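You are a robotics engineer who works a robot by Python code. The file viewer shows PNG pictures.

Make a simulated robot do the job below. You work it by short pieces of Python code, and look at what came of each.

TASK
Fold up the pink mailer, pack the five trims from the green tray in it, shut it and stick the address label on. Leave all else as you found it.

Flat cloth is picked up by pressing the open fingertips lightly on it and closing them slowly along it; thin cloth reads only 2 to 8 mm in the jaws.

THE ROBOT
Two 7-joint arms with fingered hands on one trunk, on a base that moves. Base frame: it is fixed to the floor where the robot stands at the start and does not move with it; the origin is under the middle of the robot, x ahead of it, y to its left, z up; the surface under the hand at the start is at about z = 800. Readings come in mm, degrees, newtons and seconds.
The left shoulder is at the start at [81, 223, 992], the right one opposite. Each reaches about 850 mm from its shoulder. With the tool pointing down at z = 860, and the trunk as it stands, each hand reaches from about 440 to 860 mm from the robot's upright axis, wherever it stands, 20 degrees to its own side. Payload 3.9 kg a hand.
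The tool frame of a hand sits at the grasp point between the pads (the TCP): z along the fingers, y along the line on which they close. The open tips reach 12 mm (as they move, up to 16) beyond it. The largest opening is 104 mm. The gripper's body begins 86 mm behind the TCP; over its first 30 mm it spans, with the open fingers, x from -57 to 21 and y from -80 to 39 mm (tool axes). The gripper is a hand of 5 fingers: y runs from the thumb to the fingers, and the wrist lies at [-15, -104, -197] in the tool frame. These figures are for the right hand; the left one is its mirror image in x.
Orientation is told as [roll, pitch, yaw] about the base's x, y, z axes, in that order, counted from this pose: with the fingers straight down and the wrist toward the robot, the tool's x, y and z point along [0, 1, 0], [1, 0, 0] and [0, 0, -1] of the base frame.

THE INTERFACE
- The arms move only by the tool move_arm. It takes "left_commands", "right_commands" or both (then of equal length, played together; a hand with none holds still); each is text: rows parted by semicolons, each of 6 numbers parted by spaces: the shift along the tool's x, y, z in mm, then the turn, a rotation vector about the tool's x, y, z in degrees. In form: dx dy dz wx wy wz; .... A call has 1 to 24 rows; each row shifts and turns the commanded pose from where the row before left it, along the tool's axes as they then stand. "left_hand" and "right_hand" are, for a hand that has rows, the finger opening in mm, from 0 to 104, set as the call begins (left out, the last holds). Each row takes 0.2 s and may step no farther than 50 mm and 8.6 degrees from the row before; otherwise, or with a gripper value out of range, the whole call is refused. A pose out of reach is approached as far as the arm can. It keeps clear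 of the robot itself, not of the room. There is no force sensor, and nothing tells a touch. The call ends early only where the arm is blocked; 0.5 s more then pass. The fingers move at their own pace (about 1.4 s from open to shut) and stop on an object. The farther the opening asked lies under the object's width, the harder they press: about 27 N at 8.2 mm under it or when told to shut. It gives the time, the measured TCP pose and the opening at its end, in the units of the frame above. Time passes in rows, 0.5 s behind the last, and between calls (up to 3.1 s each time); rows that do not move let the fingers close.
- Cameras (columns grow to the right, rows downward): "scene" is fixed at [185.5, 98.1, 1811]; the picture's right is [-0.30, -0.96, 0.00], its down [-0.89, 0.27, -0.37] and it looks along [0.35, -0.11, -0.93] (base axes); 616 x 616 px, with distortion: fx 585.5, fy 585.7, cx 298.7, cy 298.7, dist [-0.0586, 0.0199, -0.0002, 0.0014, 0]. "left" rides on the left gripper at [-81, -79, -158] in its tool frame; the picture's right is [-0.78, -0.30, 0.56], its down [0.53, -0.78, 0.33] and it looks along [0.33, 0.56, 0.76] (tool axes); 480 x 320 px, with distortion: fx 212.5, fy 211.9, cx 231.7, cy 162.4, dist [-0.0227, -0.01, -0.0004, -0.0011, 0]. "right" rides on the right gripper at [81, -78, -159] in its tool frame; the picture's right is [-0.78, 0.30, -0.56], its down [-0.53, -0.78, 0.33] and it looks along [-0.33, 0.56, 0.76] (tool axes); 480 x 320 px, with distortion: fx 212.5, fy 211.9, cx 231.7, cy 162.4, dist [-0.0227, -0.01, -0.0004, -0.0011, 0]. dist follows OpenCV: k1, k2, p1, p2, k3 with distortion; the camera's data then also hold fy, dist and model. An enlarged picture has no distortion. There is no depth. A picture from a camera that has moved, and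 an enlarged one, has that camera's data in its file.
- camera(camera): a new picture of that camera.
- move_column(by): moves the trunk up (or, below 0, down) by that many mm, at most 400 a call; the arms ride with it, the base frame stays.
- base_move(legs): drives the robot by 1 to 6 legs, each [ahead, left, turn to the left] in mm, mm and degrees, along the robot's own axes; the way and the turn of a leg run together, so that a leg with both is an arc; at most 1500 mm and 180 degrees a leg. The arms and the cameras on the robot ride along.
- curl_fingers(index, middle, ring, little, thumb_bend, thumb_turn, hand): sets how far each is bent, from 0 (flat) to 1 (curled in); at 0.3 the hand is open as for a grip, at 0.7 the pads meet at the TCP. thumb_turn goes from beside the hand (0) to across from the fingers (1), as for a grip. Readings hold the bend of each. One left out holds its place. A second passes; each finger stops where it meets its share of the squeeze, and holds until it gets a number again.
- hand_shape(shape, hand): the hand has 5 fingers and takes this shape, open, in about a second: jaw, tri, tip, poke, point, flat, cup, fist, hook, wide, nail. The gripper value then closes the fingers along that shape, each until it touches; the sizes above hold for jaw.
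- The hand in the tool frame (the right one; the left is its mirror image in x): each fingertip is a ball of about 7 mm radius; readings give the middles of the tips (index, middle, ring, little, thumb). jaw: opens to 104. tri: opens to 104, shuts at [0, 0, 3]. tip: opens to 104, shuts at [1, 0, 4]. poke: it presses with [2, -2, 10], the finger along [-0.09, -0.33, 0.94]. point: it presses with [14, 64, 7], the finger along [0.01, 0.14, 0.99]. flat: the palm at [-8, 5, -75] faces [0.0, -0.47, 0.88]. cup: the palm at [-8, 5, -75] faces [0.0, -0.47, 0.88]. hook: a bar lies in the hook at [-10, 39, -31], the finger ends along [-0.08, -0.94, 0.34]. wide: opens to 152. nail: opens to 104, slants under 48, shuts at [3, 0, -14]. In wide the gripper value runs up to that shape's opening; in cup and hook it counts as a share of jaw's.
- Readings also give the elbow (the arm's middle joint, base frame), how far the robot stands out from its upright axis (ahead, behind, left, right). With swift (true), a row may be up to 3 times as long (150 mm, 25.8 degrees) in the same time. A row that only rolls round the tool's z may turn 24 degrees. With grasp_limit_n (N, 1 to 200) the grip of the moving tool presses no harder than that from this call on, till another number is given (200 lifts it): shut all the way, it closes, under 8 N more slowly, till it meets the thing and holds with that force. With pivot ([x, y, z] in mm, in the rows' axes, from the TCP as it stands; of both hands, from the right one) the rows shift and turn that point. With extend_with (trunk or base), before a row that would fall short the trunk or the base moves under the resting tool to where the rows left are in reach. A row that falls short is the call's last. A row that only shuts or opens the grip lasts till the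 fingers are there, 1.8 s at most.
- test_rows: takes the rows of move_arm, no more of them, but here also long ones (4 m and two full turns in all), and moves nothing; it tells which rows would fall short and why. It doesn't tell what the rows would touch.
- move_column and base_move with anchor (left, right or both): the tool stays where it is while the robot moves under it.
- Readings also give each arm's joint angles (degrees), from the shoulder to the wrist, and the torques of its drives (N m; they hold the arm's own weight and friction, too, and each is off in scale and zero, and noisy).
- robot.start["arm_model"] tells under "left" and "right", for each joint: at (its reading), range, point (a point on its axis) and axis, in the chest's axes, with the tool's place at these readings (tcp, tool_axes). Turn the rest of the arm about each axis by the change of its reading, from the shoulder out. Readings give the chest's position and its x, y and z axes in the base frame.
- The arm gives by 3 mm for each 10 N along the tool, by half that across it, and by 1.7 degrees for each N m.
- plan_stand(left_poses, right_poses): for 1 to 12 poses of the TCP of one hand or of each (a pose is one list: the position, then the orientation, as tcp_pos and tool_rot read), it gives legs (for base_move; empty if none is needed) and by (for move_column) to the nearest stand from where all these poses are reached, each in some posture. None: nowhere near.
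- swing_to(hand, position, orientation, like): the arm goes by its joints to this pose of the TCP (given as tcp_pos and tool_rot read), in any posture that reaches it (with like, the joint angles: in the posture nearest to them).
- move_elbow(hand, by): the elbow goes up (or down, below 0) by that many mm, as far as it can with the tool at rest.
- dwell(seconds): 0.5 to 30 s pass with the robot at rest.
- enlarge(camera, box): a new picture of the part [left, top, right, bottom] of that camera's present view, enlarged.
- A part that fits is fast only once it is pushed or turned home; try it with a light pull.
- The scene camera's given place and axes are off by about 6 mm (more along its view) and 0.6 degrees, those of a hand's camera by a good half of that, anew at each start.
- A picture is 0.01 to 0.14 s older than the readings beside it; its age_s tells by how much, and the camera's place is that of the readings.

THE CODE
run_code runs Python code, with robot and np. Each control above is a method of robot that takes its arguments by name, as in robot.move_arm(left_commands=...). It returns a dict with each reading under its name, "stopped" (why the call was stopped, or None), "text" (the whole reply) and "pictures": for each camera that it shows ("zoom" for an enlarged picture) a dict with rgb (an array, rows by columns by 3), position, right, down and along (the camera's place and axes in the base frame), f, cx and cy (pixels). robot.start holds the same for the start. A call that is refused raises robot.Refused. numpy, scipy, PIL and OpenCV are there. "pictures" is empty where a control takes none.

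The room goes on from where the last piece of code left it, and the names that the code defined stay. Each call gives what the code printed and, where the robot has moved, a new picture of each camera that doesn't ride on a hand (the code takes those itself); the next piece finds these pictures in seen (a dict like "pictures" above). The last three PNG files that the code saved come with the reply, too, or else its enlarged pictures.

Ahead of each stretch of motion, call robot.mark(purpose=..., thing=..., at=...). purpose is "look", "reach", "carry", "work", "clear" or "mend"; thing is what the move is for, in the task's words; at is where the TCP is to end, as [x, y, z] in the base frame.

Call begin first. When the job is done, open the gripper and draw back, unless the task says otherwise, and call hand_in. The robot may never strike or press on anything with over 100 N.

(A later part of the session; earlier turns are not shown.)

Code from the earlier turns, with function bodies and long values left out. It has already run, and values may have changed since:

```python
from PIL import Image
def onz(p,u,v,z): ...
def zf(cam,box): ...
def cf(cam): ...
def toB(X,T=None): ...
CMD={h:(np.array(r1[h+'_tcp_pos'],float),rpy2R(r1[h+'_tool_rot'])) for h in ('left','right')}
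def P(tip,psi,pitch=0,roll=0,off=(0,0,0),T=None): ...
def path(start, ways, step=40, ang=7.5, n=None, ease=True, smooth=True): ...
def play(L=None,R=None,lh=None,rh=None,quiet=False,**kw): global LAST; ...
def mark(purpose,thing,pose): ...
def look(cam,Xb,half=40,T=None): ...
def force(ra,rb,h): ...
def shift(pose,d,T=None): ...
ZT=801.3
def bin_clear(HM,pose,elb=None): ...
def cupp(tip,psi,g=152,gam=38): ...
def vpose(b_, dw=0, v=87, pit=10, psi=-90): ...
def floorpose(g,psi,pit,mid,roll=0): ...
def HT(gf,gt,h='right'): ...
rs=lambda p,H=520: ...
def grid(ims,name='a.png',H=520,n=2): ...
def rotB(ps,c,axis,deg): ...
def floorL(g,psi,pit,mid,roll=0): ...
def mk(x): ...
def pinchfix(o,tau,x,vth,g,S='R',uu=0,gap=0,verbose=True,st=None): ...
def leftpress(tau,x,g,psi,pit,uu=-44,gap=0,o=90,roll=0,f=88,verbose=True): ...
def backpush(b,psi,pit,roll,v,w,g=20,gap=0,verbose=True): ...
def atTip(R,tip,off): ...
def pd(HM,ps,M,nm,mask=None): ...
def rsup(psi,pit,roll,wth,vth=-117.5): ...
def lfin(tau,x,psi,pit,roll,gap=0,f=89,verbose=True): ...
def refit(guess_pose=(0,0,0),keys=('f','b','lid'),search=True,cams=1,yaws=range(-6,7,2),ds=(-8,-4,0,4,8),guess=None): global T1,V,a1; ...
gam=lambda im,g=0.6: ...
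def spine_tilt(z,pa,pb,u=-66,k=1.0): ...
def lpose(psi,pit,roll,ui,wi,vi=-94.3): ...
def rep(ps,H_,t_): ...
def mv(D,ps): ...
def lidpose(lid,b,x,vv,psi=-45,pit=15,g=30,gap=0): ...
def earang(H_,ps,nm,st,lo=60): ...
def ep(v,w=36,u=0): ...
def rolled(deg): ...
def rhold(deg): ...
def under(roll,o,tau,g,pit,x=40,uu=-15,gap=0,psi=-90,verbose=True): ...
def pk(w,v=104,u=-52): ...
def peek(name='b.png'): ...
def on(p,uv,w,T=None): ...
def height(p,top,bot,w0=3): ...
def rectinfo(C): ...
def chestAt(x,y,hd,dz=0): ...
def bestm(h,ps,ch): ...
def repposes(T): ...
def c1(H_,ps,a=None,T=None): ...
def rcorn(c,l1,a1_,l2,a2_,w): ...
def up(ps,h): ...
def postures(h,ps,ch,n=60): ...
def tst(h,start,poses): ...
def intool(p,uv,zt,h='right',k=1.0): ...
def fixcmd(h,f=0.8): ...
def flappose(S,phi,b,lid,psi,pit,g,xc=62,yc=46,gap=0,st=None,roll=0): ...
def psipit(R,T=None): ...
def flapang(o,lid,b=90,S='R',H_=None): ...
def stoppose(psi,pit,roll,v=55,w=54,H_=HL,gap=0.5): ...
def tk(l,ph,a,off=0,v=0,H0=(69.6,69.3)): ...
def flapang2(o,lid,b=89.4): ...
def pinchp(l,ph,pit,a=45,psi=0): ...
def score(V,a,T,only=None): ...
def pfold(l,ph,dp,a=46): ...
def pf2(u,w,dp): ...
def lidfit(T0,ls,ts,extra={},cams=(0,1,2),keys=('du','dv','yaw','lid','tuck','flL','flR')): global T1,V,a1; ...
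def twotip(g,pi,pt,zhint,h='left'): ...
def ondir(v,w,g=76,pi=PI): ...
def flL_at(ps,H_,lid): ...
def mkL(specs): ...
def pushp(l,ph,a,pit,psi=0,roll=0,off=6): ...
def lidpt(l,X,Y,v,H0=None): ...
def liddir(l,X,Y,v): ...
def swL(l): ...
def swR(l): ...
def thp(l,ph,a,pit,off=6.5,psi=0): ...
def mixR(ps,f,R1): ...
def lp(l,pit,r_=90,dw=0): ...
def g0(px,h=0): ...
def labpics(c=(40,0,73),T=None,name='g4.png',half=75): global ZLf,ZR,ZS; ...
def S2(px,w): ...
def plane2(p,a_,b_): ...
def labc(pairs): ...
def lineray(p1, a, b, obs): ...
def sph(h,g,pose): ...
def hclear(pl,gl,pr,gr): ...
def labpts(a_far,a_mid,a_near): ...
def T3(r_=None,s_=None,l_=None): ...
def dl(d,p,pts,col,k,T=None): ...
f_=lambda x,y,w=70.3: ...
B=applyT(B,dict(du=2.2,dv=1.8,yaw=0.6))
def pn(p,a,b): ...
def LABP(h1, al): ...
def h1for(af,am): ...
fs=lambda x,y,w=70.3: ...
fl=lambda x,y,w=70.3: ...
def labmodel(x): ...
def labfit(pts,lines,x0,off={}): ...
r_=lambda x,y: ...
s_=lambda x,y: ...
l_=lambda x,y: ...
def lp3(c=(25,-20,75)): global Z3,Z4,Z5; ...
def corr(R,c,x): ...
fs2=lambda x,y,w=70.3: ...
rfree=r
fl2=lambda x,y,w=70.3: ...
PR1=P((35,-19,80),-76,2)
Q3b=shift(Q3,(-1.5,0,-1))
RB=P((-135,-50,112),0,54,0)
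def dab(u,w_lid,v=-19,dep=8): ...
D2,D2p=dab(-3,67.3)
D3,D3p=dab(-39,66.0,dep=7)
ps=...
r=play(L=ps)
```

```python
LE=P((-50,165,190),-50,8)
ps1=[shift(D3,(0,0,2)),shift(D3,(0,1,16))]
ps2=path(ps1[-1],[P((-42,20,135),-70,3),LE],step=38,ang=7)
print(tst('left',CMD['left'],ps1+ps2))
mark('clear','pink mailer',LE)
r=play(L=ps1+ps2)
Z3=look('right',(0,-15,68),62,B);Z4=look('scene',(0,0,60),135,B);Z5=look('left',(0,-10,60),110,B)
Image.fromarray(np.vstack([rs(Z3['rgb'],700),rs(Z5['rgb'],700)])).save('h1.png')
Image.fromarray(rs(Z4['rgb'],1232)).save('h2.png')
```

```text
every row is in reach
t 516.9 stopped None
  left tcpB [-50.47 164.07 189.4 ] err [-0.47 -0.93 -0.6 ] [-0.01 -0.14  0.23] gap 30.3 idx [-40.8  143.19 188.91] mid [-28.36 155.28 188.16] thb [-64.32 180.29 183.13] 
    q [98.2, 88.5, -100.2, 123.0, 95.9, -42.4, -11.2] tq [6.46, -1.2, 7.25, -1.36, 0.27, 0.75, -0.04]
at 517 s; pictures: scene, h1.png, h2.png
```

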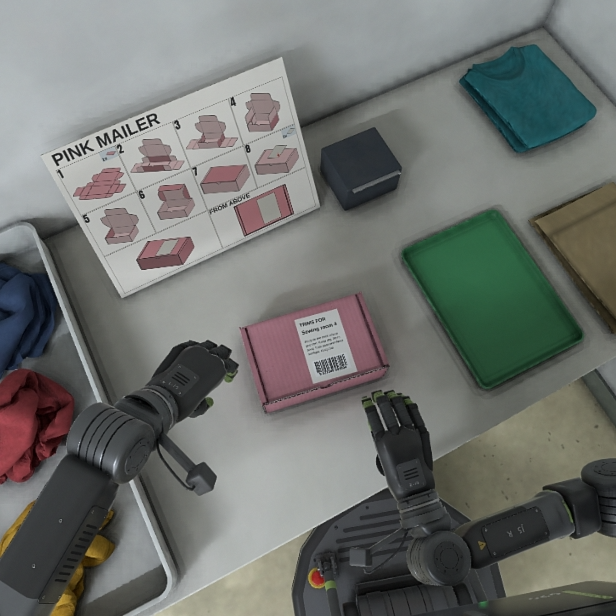

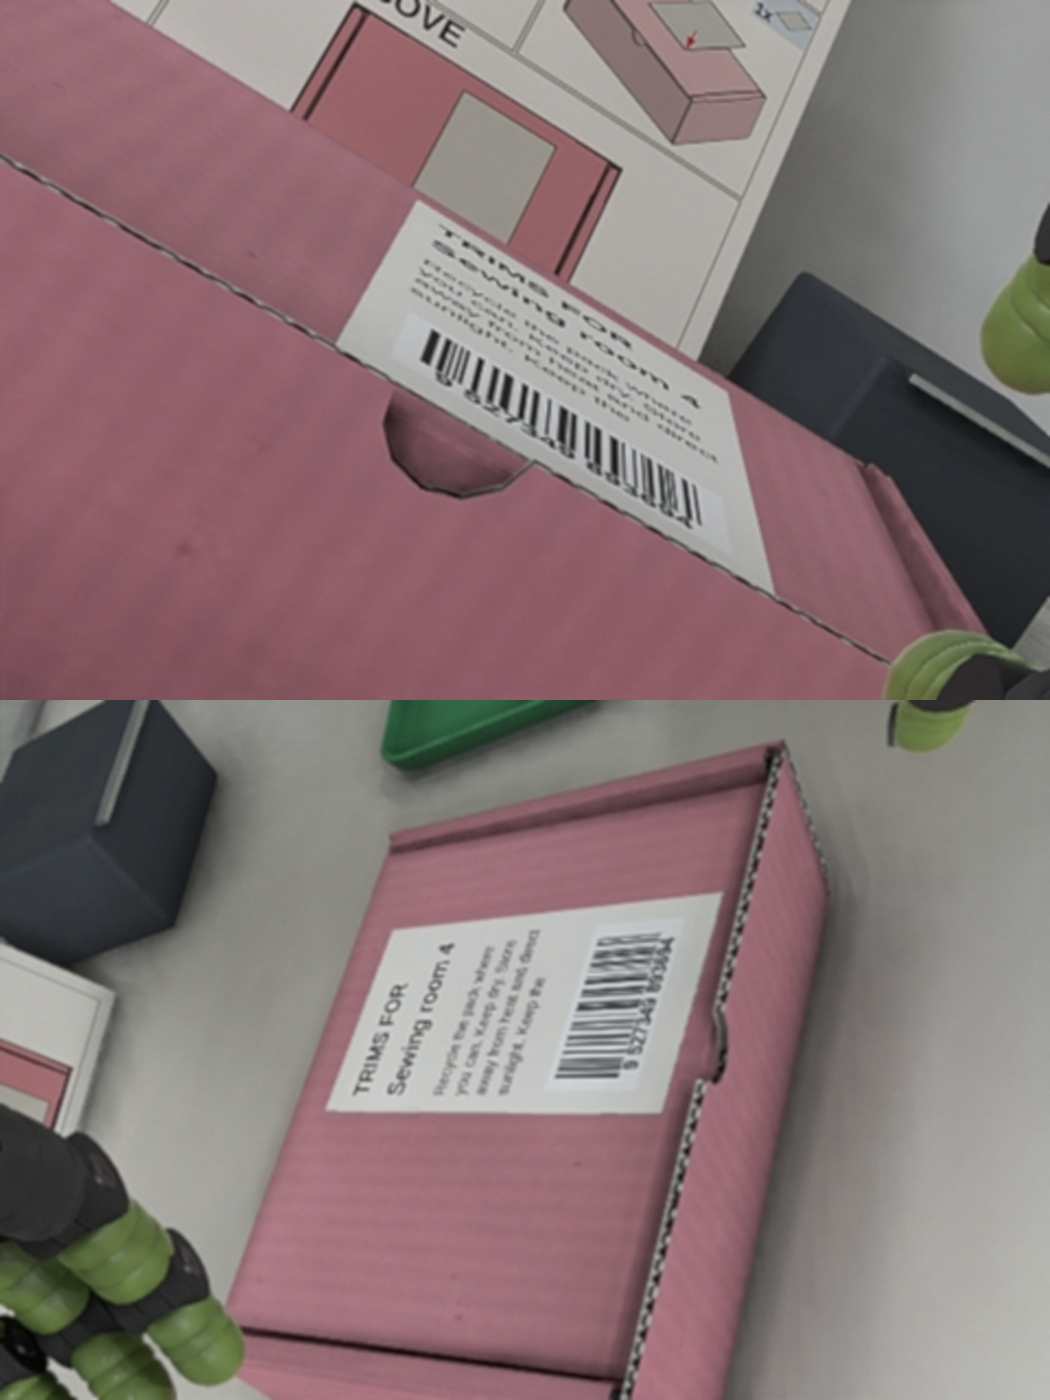

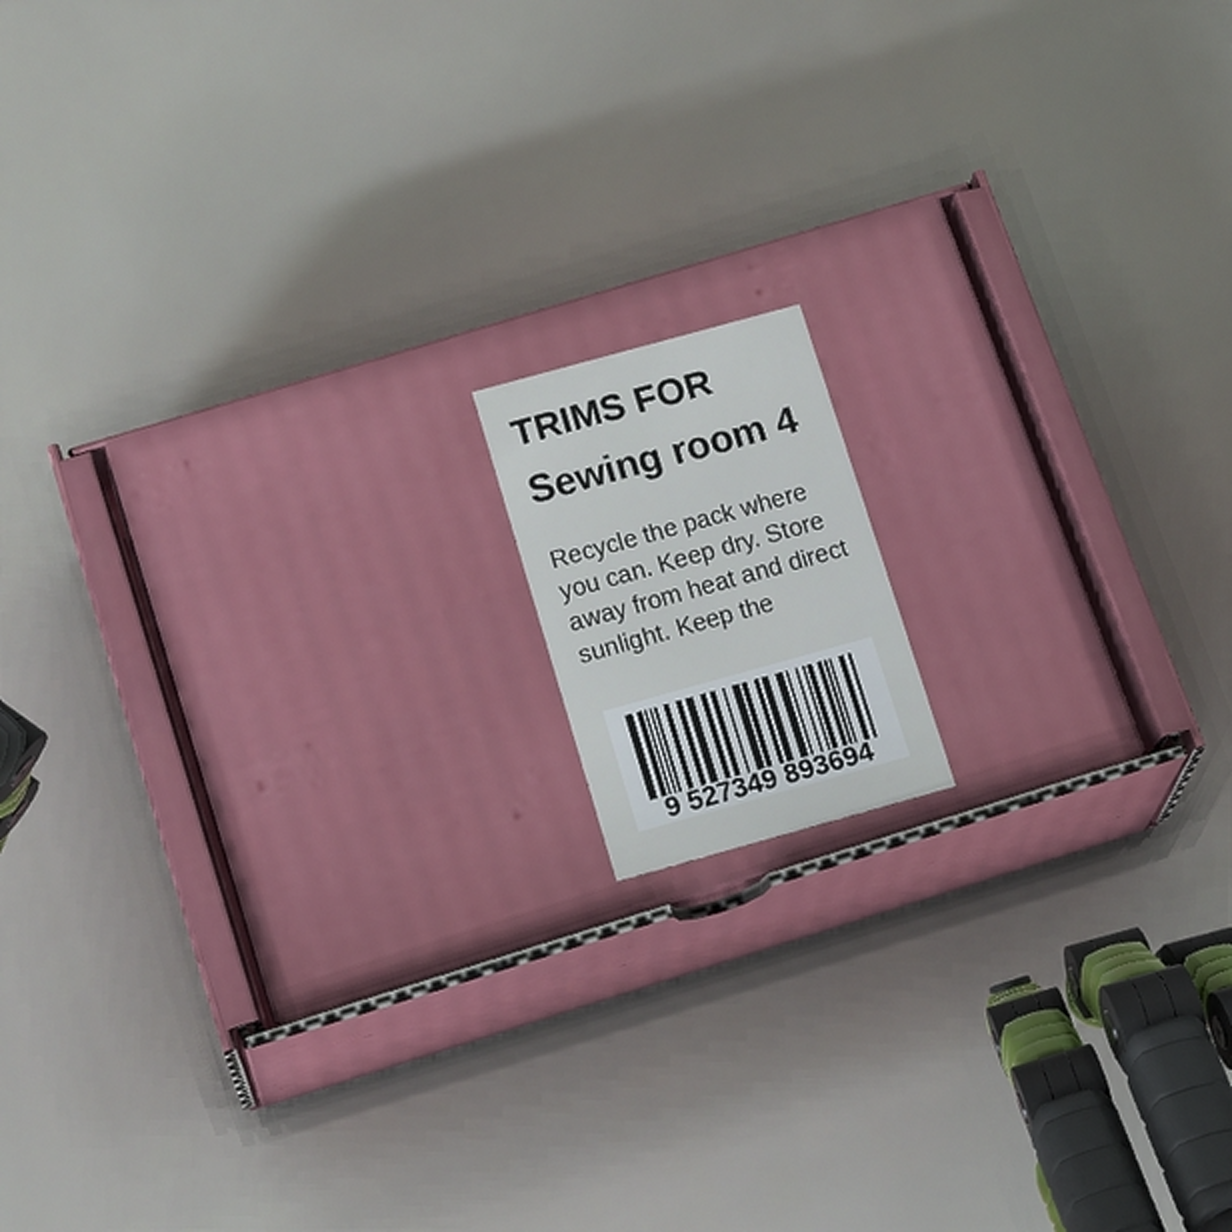

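```python
f_=lambda x,y,w: toB(onz(Z4,x/2,y/2,ZT+w))
Lc=np.array([f_(472,392,70),f_(800,304,70),f_(956,786,66),f_(617,881,66)]);print(Lc,Lc.mean(0))
Bc=np.array([f_(50,446,70.3),f_(983,170,70.3),f_(1203,745,70.3),f_(226,1050,70.3)]);print(Bc,Bc.mean(0))
RE=P((-185,-110,175),0,48,0);LE2=P((-75,190,215),-45,10)
pr=path(CMD['right'],[RE],step=30,ang=6);pl=path(CMD['left'],[LE2],n=len(pr))
print(tst('right',CMD['right'],pr),tst('left',CMD['left'],pl))
mark('clear','pink mailer',RE)
r=play(L=pl,R=pr,lh=80,rh=80)
s0=robot.start['pictures']['scene']['rgb'];s1=cf('scene')['rgb']
Image.fromarray(np.hstack([rs(s0,800),rs(s1,800)])).save('h1.png')
Zc=zf('scene',[30,45,330,345]);Zb=look('scene',(0,0,60),140,B)
Image.fromarray(np.hstack([rs(Zc['rgb'],800),rs(Zb['rgb'],800)])).save('h2.png')
```

```text
[[ 56.93  16.4   70.  ]
 [ 55.38 -59.75  70.  ]
 [-58.56 -57.36  66.  ]
 [-57.    18.64  66.  ]] [ -0.81 -20.51  68.  ]
[[  72.1   109.17   70.3 ]
 [  73.92 -109.51   70.3 ]
 [ -66.57 -110.3    70.3 ]
 [ -68.32  108.24   70.3 ]] [ 2.78 -0.6  70.3 ]
right hand would fall short: row 3, 4, 5 (row 3: the arm would meet the robot's body; short by 7.0 mm and 0.0 degrees; the last pose is in reach with the trunk moved by 5 every row is in reach
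t 518.0 stopped None
  left tcpB [-67.25 179.79 206.1 ] err [  7.75 -10.21  -8.9 ] [ 0.57  0.28 -1.85] gap 80.8 idx [-38.55 141.7  209.27] mid [-26.66 152.71 209.34] thb [-98.6  213.87 195.6 ] 
    q [99.2, 94.3, -98.3, 126.5, 95.9, -43.9, -9.8] tq [5.94, -0.59, 7.14, -1.47, 0.29, 0.66, -0.1]
  right tcpB [-164.03  -87.47  145.7 ] err [ 20.97  22.53 -29.3 ] [-0.06 -2.6  -0.16] gap 80.8 idx [-132.07  -81.62  178.6 ] mid [-130.83  -97.93  180.02] thb [-192.56  -87.14  106.24] 
    q [26.0, 16.3, -91.5, 130.1, -63.3, -94.3, 69.1] tq [6.8, -2.95, 2.85, 5.78, -1.3, 0.43, 0.05]
at 518 s; pictures: scene, h1.png, h2.png
```

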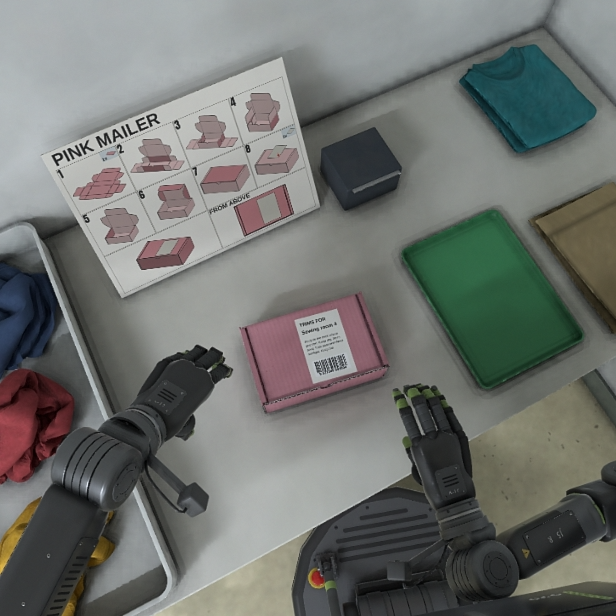

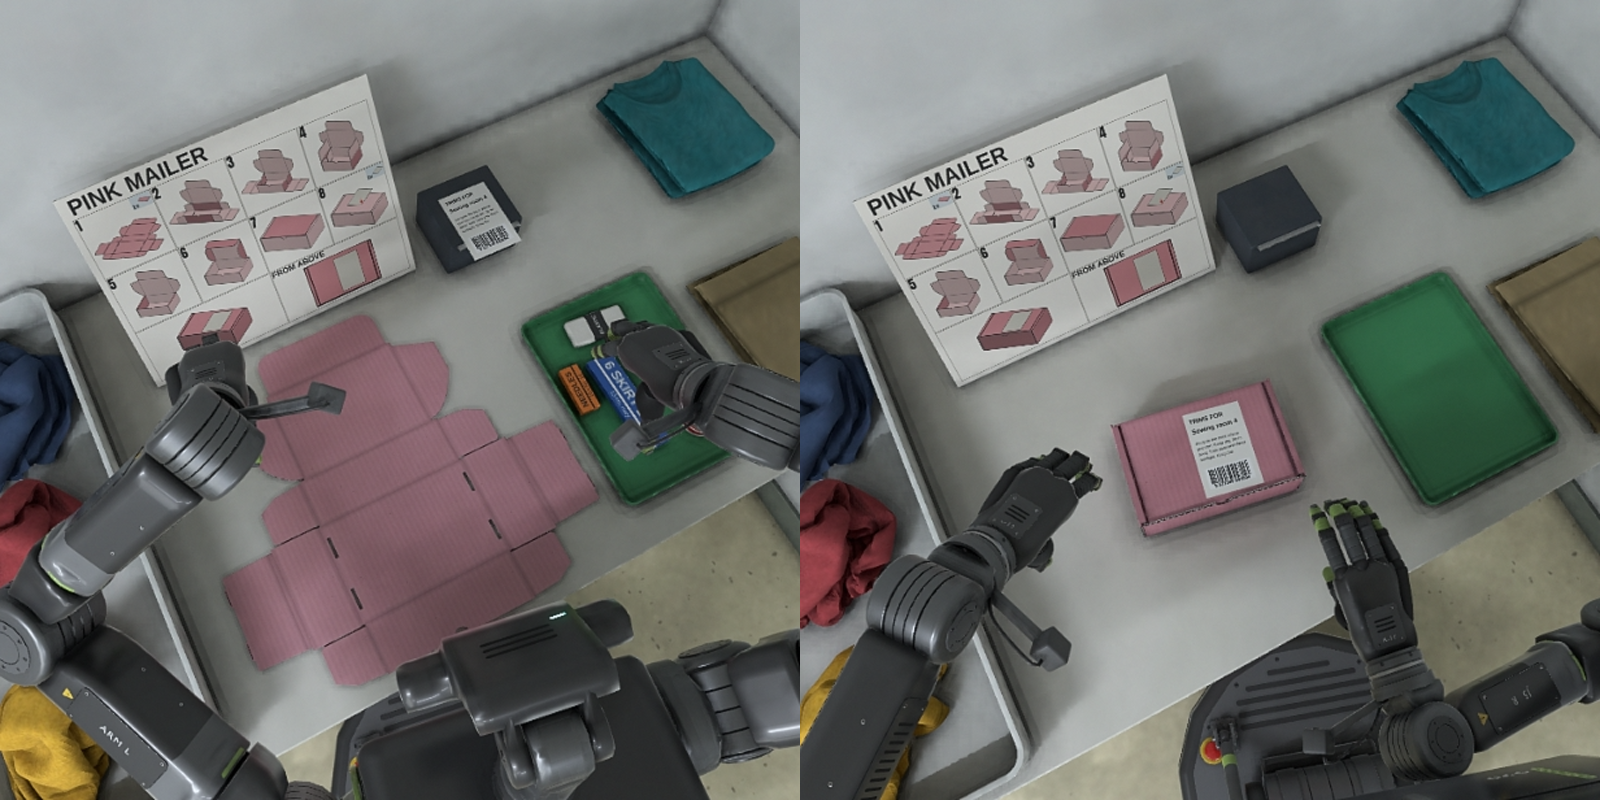

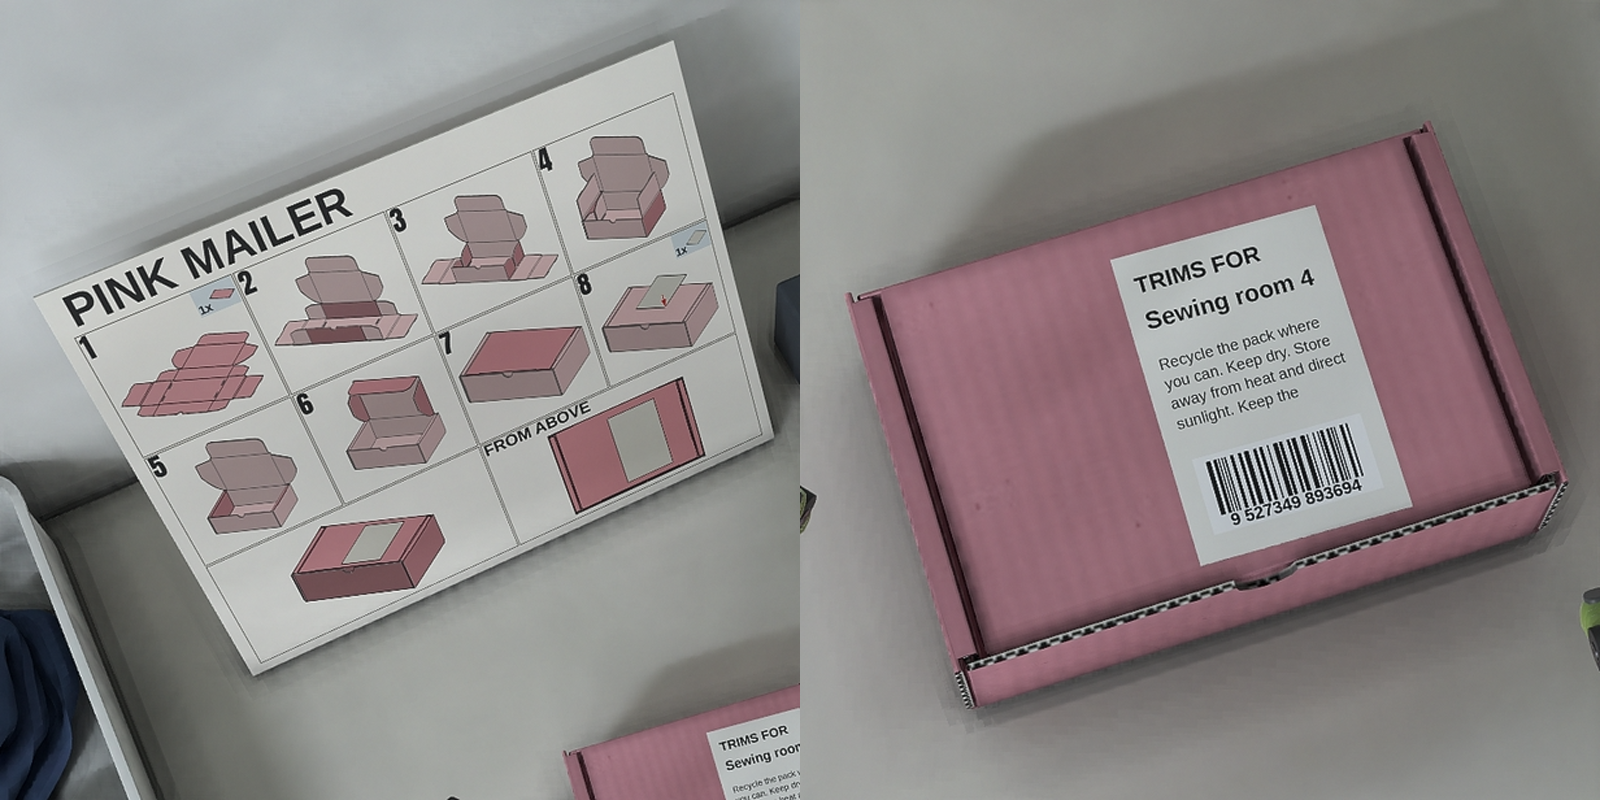

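Request:
hand_in()

```text
Handed in.
```

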